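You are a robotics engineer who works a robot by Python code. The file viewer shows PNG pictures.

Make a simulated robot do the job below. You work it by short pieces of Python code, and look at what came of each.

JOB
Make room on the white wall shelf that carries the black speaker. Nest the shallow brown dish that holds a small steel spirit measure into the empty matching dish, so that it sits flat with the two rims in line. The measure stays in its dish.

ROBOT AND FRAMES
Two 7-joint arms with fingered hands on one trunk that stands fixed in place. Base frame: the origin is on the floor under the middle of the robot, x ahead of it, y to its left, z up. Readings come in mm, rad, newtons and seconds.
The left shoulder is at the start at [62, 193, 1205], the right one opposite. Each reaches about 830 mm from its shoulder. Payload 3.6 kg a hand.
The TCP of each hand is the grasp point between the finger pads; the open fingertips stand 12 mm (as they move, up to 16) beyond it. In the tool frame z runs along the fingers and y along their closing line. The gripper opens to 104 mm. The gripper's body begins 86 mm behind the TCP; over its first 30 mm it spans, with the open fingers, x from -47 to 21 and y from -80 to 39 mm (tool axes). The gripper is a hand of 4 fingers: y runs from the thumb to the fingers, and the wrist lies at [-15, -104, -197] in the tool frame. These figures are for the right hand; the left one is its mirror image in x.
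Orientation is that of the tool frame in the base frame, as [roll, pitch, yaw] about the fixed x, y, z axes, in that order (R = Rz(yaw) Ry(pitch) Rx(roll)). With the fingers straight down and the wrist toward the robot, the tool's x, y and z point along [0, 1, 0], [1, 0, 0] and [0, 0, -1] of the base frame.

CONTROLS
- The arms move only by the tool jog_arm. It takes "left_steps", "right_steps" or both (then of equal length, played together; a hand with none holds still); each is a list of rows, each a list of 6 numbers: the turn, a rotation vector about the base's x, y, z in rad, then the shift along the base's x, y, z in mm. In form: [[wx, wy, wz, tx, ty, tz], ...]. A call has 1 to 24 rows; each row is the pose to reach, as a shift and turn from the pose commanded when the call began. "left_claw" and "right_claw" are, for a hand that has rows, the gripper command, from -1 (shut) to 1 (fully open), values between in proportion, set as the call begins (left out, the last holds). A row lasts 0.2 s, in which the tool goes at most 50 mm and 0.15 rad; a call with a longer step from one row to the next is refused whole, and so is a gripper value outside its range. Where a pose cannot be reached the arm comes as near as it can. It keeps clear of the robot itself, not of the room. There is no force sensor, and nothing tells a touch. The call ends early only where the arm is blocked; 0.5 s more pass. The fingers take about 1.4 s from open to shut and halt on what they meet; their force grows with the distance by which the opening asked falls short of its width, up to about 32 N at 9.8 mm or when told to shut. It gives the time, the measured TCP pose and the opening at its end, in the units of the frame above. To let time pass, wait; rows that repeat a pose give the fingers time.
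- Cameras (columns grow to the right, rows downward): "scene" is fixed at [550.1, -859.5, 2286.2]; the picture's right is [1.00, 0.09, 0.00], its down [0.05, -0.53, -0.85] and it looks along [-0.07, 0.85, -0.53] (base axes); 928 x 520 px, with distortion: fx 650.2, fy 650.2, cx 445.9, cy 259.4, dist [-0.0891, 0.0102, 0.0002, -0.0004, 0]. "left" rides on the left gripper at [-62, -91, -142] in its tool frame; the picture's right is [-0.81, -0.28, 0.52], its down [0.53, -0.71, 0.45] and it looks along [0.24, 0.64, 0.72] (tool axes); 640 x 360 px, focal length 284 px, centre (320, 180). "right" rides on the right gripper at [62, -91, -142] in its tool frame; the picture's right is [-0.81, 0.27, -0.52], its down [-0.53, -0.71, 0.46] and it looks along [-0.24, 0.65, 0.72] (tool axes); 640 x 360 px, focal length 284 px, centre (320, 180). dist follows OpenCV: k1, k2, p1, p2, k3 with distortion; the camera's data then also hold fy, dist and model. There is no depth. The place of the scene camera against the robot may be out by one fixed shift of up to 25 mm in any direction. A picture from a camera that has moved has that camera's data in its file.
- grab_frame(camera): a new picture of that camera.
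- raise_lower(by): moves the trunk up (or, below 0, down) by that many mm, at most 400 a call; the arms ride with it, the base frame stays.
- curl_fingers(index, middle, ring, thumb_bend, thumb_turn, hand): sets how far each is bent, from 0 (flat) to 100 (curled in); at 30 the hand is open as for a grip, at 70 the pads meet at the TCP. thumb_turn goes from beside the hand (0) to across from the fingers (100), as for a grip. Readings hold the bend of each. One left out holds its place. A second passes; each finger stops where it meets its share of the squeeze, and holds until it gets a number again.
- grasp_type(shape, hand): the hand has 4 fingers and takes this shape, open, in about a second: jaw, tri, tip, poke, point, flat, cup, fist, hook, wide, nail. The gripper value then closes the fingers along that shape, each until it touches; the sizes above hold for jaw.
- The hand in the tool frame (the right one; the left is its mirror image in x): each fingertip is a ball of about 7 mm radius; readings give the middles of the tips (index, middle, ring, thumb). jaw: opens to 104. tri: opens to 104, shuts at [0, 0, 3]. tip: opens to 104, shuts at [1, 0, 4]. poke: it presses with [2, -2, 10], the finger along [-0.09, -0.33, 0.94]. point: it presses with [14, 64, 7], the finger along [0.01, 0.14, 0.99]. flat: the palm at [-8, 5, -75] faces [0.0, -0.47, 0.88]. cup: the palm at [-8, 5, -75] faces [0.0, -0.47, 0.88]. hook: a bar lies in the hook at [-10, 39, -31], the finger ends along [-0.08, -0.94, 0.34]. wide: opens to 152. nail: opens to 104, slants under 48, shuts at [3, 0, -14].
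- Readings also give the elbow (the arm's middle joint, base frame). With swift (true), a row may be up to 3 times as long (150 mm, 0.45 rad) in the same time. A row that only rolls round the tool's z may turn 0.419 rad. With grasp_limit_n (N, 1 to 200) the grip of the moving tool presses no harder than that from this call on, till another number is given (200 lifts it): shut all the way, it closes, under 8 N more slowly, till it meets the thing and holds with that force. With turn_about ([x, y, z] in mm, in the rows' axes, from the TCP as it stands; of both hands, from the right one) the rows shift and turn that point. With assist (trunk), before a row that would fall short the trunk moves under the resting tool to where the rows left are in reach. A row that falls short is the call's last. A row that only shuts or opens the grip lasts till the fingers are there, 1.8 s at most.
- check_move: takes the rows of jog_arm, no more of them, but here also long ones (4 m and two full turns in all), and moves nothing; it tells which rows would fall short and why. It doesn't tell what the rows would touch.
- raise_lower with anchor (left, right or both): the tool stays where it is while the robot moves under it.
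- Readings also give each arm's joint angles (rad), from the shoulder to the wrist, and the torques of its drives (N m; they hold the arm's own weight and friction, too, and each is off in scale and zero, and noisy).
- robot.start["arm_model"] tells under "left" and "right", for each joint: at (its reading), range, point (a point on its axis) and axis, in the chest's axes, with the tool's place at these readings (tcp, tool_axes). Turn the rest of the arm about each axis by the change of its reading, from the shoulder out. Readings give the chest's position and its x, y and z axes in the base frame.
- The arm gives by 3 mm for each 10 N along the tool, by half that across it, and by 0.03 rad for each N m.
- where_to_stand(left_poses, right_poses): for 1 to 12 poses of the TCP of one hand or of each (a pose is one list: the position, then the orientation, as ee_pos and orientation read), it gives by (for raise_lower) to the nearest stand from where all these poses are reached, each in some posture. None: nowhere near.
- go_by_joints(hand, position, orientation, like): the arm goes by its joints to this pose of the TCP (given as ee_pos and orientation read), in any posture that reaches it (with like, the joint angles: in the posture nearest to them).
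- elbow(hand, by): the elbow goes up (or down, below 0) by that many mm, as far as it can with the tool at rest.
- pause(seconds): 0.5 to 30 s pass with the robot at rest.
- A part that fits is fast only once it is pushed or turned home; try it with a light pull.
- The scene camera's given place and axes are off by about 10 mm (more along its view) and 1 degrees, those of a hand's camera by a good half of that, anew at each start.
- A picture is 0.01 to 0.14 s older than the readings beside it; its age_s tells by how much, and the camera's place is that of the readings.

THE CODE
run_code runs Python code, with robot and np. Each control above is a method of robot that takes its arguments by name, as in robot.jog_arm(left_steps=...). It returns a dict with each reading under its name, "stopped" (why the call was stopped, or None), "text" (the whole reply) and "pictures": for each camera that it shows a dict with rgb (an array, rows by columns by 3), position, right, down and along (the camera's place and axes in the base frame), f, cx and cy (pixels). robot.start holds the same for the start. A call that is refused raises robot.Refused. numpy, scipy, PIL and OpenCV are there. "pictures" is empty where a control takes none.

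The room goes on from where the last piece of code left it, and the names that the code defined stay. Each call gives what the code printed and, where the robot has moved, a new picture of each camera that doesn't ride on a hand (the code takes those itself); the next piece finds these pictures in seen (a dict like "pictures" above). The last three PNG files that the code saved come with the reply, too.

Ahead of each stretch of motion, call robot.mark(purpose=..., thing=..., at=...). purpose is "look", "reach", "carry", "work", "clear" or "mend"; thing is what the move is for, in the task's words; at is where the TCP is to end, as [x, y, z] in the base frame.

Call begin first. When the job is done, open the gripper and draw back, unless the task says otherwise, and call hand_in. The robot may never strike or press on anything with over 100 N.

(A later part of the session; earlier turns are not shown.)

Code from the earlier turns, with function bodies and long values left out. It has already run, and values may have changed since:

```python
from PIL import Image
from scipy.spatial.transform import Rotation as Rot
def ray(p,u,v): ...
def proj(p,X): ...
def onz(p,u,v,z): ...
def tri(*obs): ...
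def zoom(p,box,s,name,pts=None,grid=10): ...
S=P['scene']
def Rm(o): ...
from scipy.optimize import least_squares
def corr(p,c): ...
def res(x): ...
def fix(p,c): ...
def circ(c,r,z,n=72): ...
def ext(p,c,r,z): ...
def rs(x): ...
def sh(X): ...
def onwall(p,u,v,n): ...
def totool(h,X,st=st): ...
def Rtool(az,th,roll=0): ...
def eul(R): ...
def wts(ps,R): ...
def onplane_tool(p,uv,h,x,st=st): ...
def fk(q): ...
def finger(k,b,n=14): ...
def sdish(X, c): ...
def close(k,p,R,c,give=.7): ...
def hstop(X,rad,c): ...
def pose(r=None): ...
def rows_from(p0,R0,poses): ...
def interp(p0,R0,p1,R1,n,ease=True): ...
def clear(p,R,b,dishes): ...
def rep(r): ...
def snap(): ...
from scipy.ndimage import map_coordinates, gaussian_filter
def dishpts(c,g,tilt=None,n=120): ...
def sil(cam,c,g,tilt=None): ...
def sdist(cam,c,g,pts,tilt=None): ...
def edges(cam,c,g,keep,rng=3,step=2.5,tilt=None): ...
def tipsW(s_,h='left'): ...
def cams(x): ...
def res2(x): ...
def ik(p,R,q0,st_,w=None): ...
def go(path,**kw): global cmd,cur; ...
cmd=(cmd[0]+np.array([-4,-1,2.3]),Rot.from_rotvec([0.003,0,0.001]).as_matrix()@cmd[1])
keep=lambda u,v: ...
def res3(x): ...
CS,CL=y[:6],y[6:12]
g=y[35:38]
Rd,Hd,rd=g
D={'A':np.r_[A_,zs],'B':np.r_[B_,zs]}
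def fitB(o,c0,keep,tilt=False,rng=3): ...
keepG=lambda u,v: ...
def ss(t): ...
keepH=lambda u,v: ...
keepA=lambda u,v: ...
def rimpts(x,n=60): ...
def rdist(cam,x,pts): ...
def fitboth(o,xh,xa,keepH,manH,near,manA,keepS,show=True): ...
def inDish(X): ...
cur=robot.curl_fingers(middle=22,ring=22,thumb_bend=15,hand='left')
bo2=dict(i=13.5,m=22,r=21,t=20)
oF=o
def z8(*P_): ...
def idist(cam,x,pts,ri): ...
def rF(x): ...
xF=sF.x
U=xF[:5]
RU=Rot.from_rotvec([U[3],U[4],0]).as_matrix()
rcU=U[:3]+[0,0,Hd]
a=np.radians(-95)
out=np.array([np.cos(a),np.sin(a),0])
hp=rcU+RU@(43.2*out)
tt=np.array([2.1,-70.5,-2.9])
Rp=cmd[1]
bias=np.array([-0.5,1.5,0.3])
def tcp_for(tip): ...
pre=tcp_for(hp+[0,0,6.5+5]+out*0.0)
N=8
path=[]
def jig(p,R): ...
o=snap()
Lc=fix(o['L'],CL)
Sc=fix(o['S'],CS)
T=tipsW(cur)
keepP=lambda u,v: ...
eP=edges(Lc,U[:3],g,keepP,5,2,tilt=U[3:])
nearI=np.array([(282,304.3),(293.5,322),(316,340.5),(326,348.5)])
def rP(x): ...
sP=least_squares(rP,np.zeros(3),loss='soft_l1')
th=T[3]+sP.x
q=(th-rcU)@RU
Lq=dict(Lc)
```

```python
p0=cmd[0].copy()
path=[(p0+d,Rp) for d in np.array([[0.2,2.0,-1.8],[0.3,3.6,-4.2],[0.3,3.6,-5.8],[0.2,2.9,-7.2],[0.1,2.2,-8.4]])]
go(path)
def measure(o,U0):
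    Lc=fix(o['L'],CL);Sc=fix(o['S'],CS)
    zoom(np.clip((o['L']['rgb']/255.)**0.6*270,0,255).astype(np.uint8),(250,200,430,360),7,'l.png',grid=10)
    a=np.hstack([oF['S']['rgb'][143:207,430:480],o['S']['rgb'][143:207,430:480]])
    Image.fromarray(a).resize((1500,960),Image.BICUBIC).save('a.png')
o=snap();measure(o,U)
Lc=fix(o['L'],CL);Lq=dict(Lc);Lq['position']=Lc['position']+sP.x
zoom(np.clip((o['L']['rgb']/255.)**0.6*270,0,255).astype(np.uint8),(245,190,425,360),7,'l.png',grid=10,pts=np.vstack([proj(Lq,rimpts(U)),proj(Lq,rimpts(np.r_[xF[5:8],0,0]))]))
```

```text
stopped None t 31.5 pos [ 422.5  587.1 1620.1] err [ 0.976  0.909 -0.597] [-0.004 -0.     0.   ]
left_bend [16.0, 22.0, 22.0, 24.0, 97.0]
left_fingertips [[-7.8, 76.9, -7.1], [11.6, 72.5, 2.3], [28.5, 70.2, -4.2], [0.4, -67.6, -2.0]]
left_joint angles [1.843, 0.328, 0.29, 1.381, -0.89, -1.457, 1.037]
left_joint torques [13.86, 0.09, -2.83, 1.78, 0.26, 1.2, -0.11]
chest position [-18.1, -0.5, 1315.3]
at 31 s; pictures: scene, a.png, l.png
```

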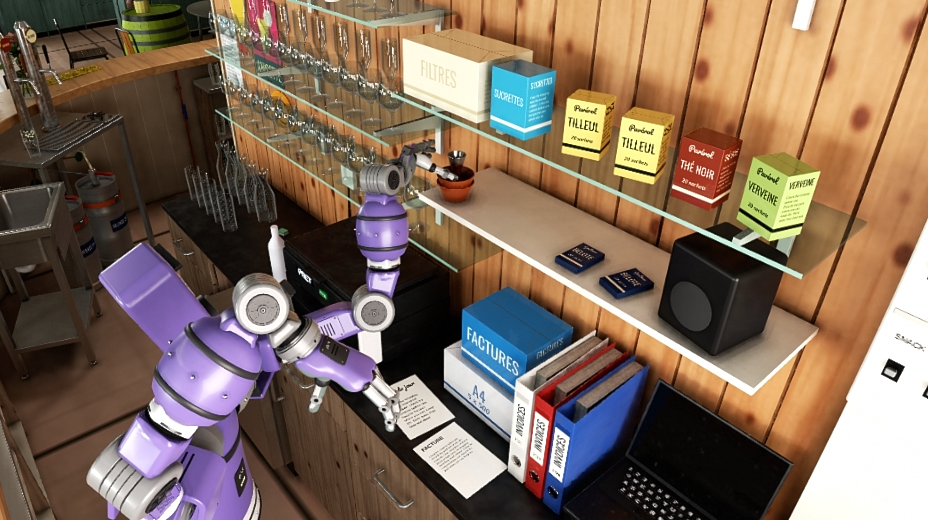

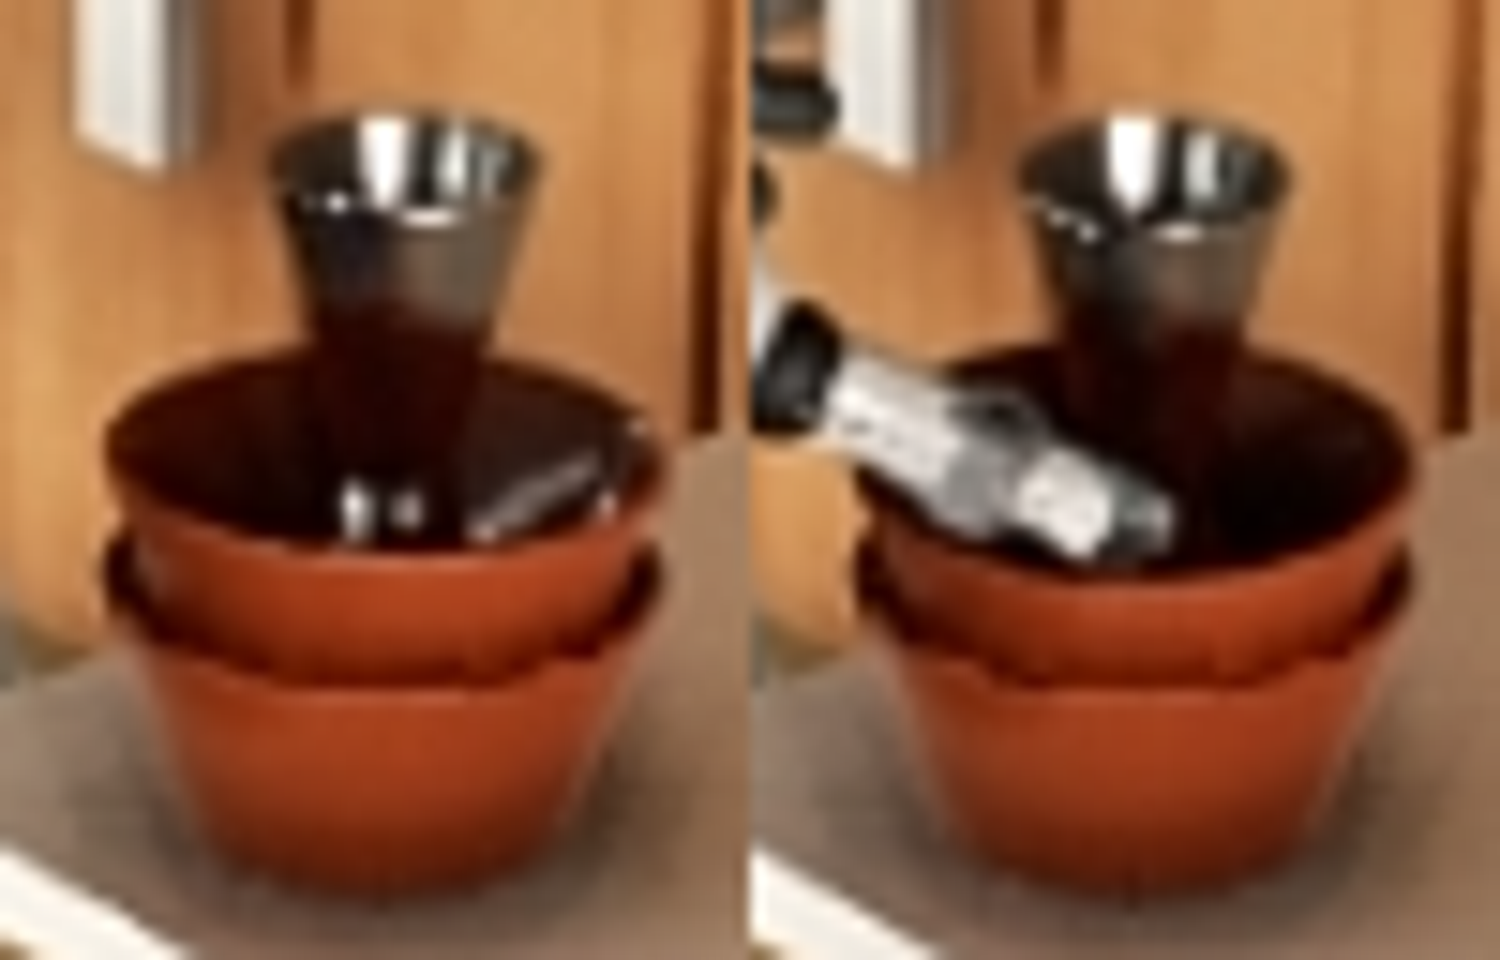

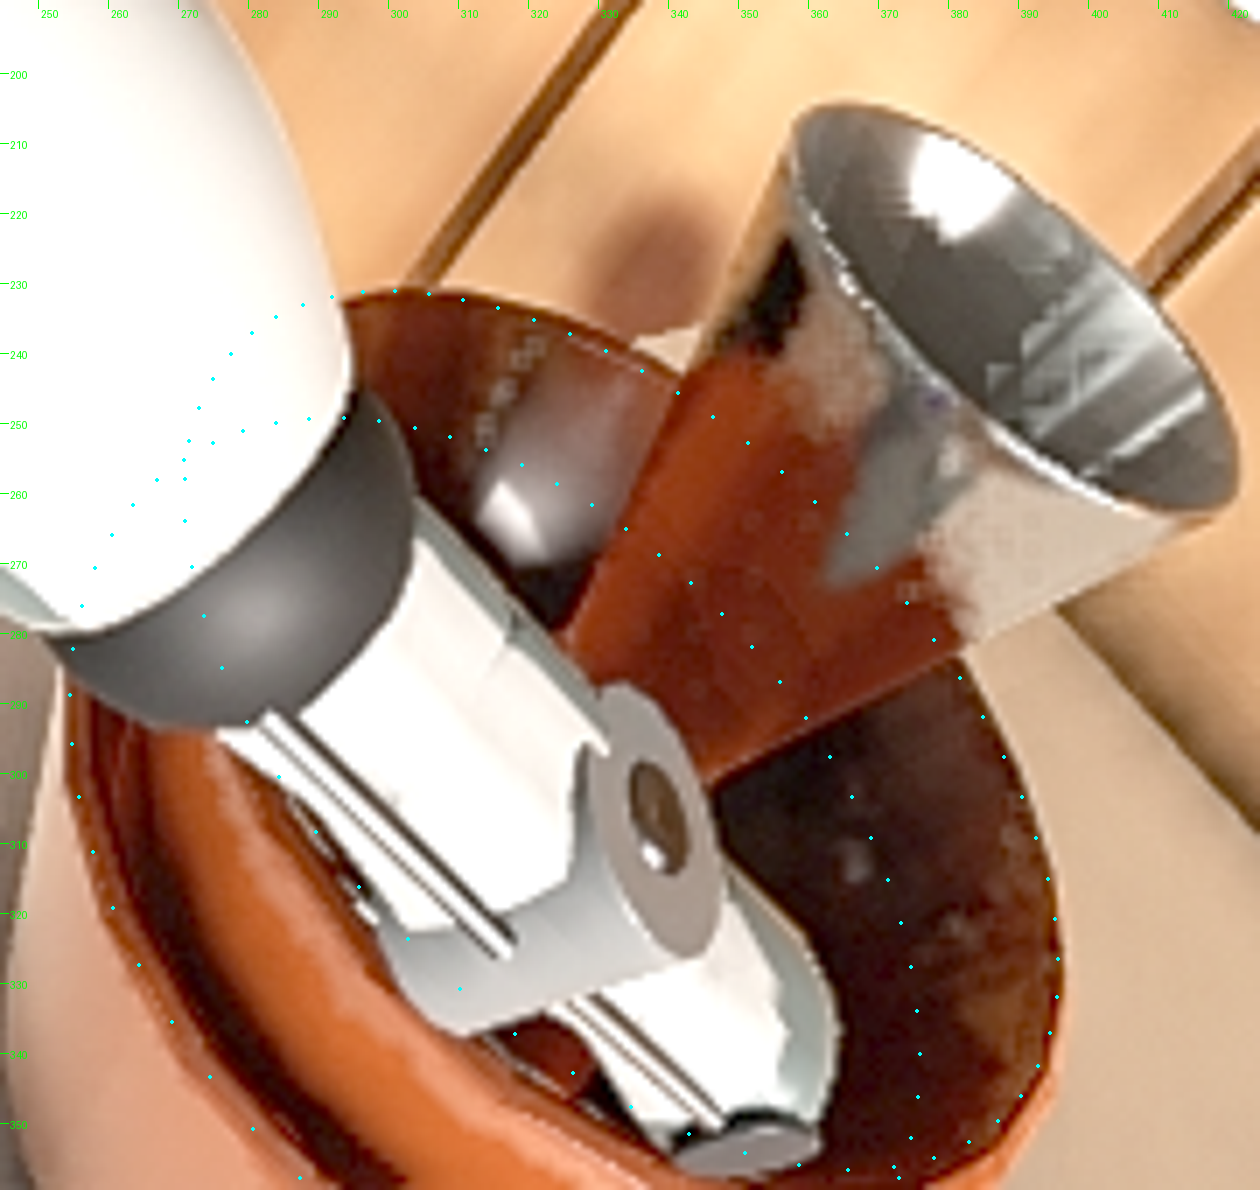

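```python
def rimedges(cam,x,ri,angs,sign,rng=1.8):
    Rr_=Rot.from_rotvec([x[3],x[4],0]).as_matrix(); img=cam['rgb'].astype(float).sum(2); out=[]
    for a in np.radians(angs):
        P3=lambda a: x[:3]+[0,0,Hd]+Rr_@[ri*np.cos(a),ri*np.sin(a),0]
        q=proj(cam,P3(a))[0]; tg=proj(cam,P3(a+.01))[0]-q; tg/=np.linalg.norm(tg); n=np.array([tg[1],-tg[0]])
        if n@(q-proj(cam,x[:3]+[0,0,Hd])[0])<0: n=-n
        t=np.arange(-rng,rng+.01,.05); W=q+t[:,None]*n
        pr=map_coordinates(img,[W[:,1],W[:,0]],order=3); gr=np.gradient(gaussian_filter(pr,4))*sign; i=np.argmax(gr)
        if 1<i<len(t)-2: out.append(W[i])
    return np.array(out)
def scenefit(pic,x0,near=np.arange(-130,-25,6),far=np.r_[np.arange(10,62,5),np.arange(125,165,5)]):
    cam=fix(pic,CS); x=x0.copy()
    for _ in range(2):
        en_=rimedges(cam,x,43,near,1); ef=rimedges(cam,x,44.8,far,1)
        s=least_squares(lambda y:np.r_[idist(cam,np.r_[y[0],x0[1],y[1:]],en_,43),idist(cam,np.r_[y[0],x0[1],y[1:]],ef,44.8)],np.r_[x[0],x[2:]],loss='soft_l1',f_scale=.2)
        x=np.r_[s.x[0],x0[1],s.x[1:]]
    return np.r_[x[:3],np.degrees(x[3:])]
print('before',scenefit(oF['S'],U)); print('now',scenefit(o['S'],np.r_[U[:3]-[0,1.5,0],0,0],near=np.r_[np.arange(-130,-108,5),np.arange(-85,-25,5)],far=np.arange(0,62,4)))
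print('lower at start',scenefit(S,np.r_[D['A'],0,0]))
print('lower at start, same arcs',scenefit(S,np.r_[D['A'],0,0],near=np.r_[np.arange(-130,-108,5),np.arange(-85,-25,5)],far=np.arange(0,62,4)))
eP=edges(Lq,U[:3],g,lambda u,v:(296<u<333 and v<250) or (u>383 and 290<v<340),3,2,tilt=U[3:])
def z7(*P_): return np.array([(245+x/7-.5,190+y/7-.5) for x,y in P_])
nI=z7((262,785),(330,865),(372,912),(490,1045),(580,1105),(660,1170),(960,1180),(1030,1100))
lI=z7((82,700),(95,800),(130,920),(200,1050),(300,1180))
def rQ(x):
    Lz=dict(Lc);Lz['position']=Lc['position']+x[5:8]
    return np.r_[sdist(Lz,x[:3],g,eP,x[3:5])/.5,idist(Lz,x[:5],nI,42.2)/1,idist(Lz,np.r_[xF[5:8],0,0],lI,42.2)/1,(x[5:8]-sP.x)/1,(x[:3]-U[:3])/3]
s=least_squares(rQ,np.r_[U,sP.x],loss='soft_l1');print(s.x[:3],np.degrees(s.x[3:5]),s.x[5:],np.round(s.fun[-19:],1))
```

```text
before [ 451.666  564.589 1558.389   -2.92     0.401]
now [ 452.019  563.089 1557.495    1.31    -0.361]
lower at start [ 452.187  563.327 1537.509    0.046   -0.472]
lower at start, same arcs [ 452.546  563.327 1537.226   -0.385   -0.843]
[ 452.376  563.169 1560.186] [1.078 0.108] [ 1.859 -0.446  0.966] [ 2.1 -0.5 -1.4 -0.1 -0.6  2.4  4.1  3.3  0.8 -0.2 -0.3 -0.2  1.1  0.6  1.8  0.6  0.2 -0.5  0.6]
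at 31 s; pictures: none, as the robot has not moved
```

```python
p0=cmd[0].copy(); pe=np.array([338.,489.,1632.]); N=9; path=[]
for i in range(1,N+1):
    t=i/N; b=ss((t-0.18)/0.82); path.append((p0+np.r_[(pe-p0)[:2]*b,(pe-p0)[2]*ss(t/0.35)],Rp))
for p,R in path: print(np.round(p-p0,1),clear(p+bias,R,bo2,{'U':np.r_[452,563,1558.5]}),jig(p+bias,R))
ck=robot.check_move(left_steps=rows_from(*cmd,path))['text'];print(ck)
assert ck.startswith('every row')
robot.mark(purpose="clear",thing="the nested brown dishes",at=pe.tolist())
go(path)
o=snap();Lc=fix(o['L'],CL);Sc=fix(o['S'],CS)
c=proj(Lc,U[:3]+[0,0,25])[0].astype(int); box=(int(c[0]-80),int(c[1]-80),int(c[0]+80),int(c[1]+70));print(box)
zoom(o['L'],box,8,'l.png',grid=10)
zoom(o['S'],(420,140,490,210),15,'a.png',grid=5)
print('upper now',scenefit(o['S'],np.r_[452,563.3,1558,0,0]))
```

```text
[0.  0.  2.7] {'U': 3.7, 'shelf': 66.0} 15.4
[-0.6 -0.7  7.9] {'U': 8.9, 'shelf': 71.2} 16.3
[-7.7 -8.9 11.2] {'U': 12.8, 'shelf': 74.6} 25.5
[-20.5 -23.8  11.3] {'U': 22.7, 'shelf': 74.7} 43.4
[-36.5 -42.5  11.3] {'U': 42.8, 'shelf': 74.7} 66.8
[-53.3 -62.1  11.3] {'U': 66.6, 'shelf': 76.7} 91.9
[-68.4 -79.6  11.3] {'U': 86.3, 'shelf': 84.7} 105.4
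[-79.3 -92.3  11.3] {'U': 96.5, 'shelf': 93.4} 116.7
[-83.5 -97.2  11.3] {'U': 100.8, 'shelf': 97.2} 121.2
every row is in reach
left fingertips at the last pose, as now bent (base frame): [[302.0, 555.0, 1655.0], [304.0, 555.0, 1634.0], [293.0, 551.0, 1619.0], [366.0, 429.0, 1622.0]]
stopped None t 33.7 pos [ 339.3  489.1 1632.5] err [1.3 0.1 0.5] [-0.003 -0.001  0.002]
left_bend [16.0, 22.0, 22.0, 22.0, 97.0]
left_fingertips [[-7.8, 76.9, -7.1], [11.6, 72.5, 2.3], [28.5, 70.2, -4.2], [0.3, -64.8, 0.8]]
left_joint angles [1.855, 0.218, 0.164, 1.752, -1.009, -1.766, 0.815]
left_joint torques [13.65, -0.12, -2.21, -0.44, 0.41, 1.0, -0.08]
chest position [-18.3, -0.5, 1315.5]
(304, 181, 464, 331)
upper now [ 452.03   563.3   1557.846    1.131    0.157]
at 34 s; pictures: scene, l.png, a.png
```

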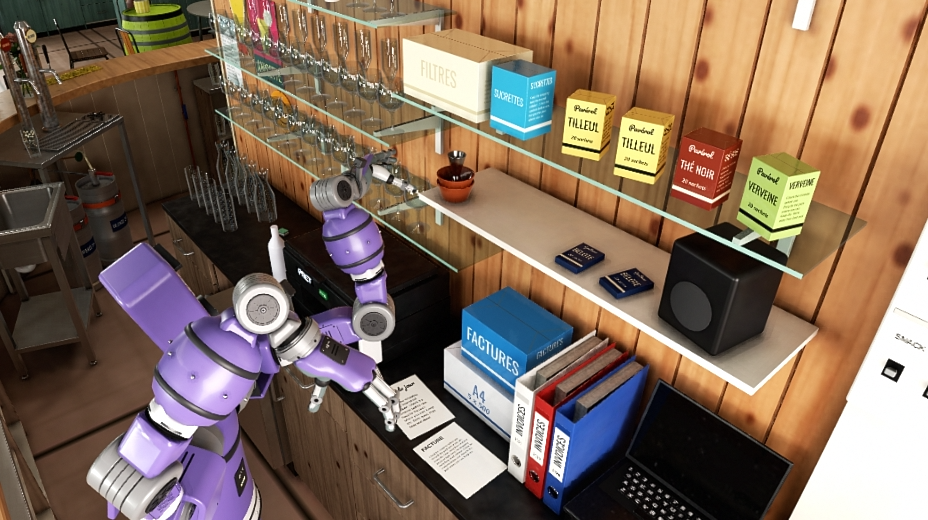

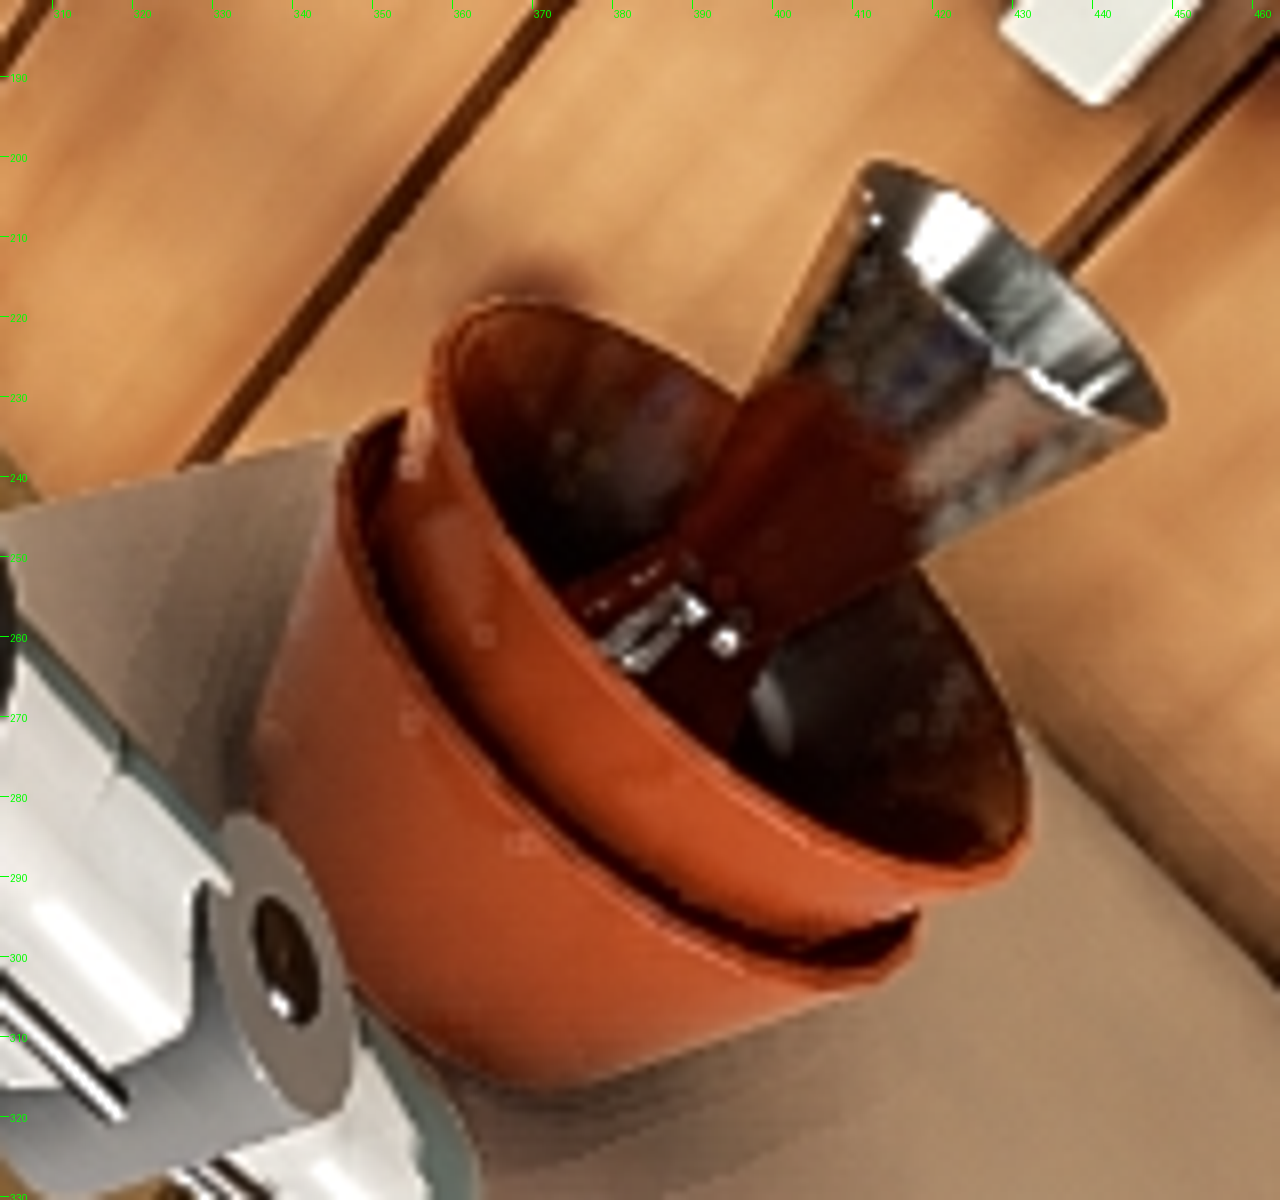

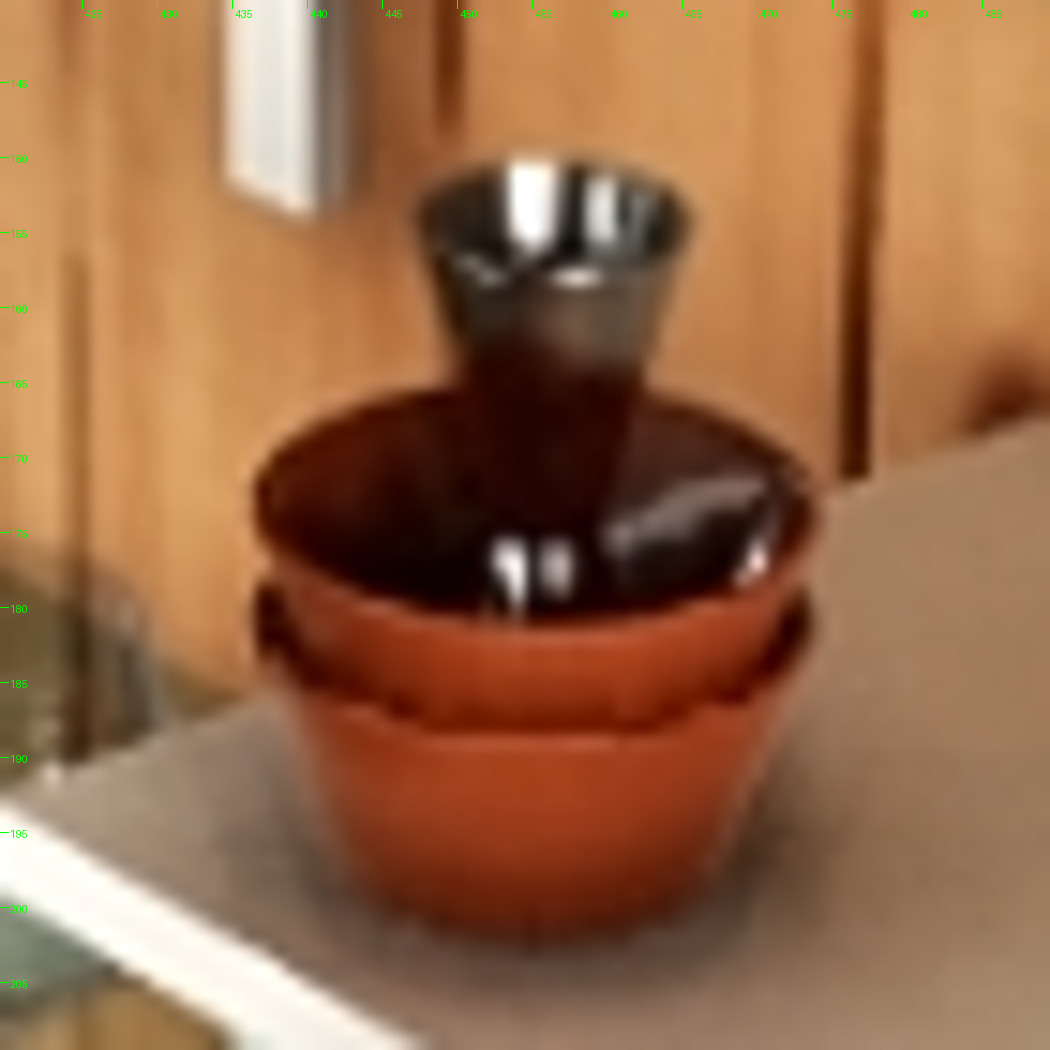

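Request:
hand_in()

```text
Handed in.
```

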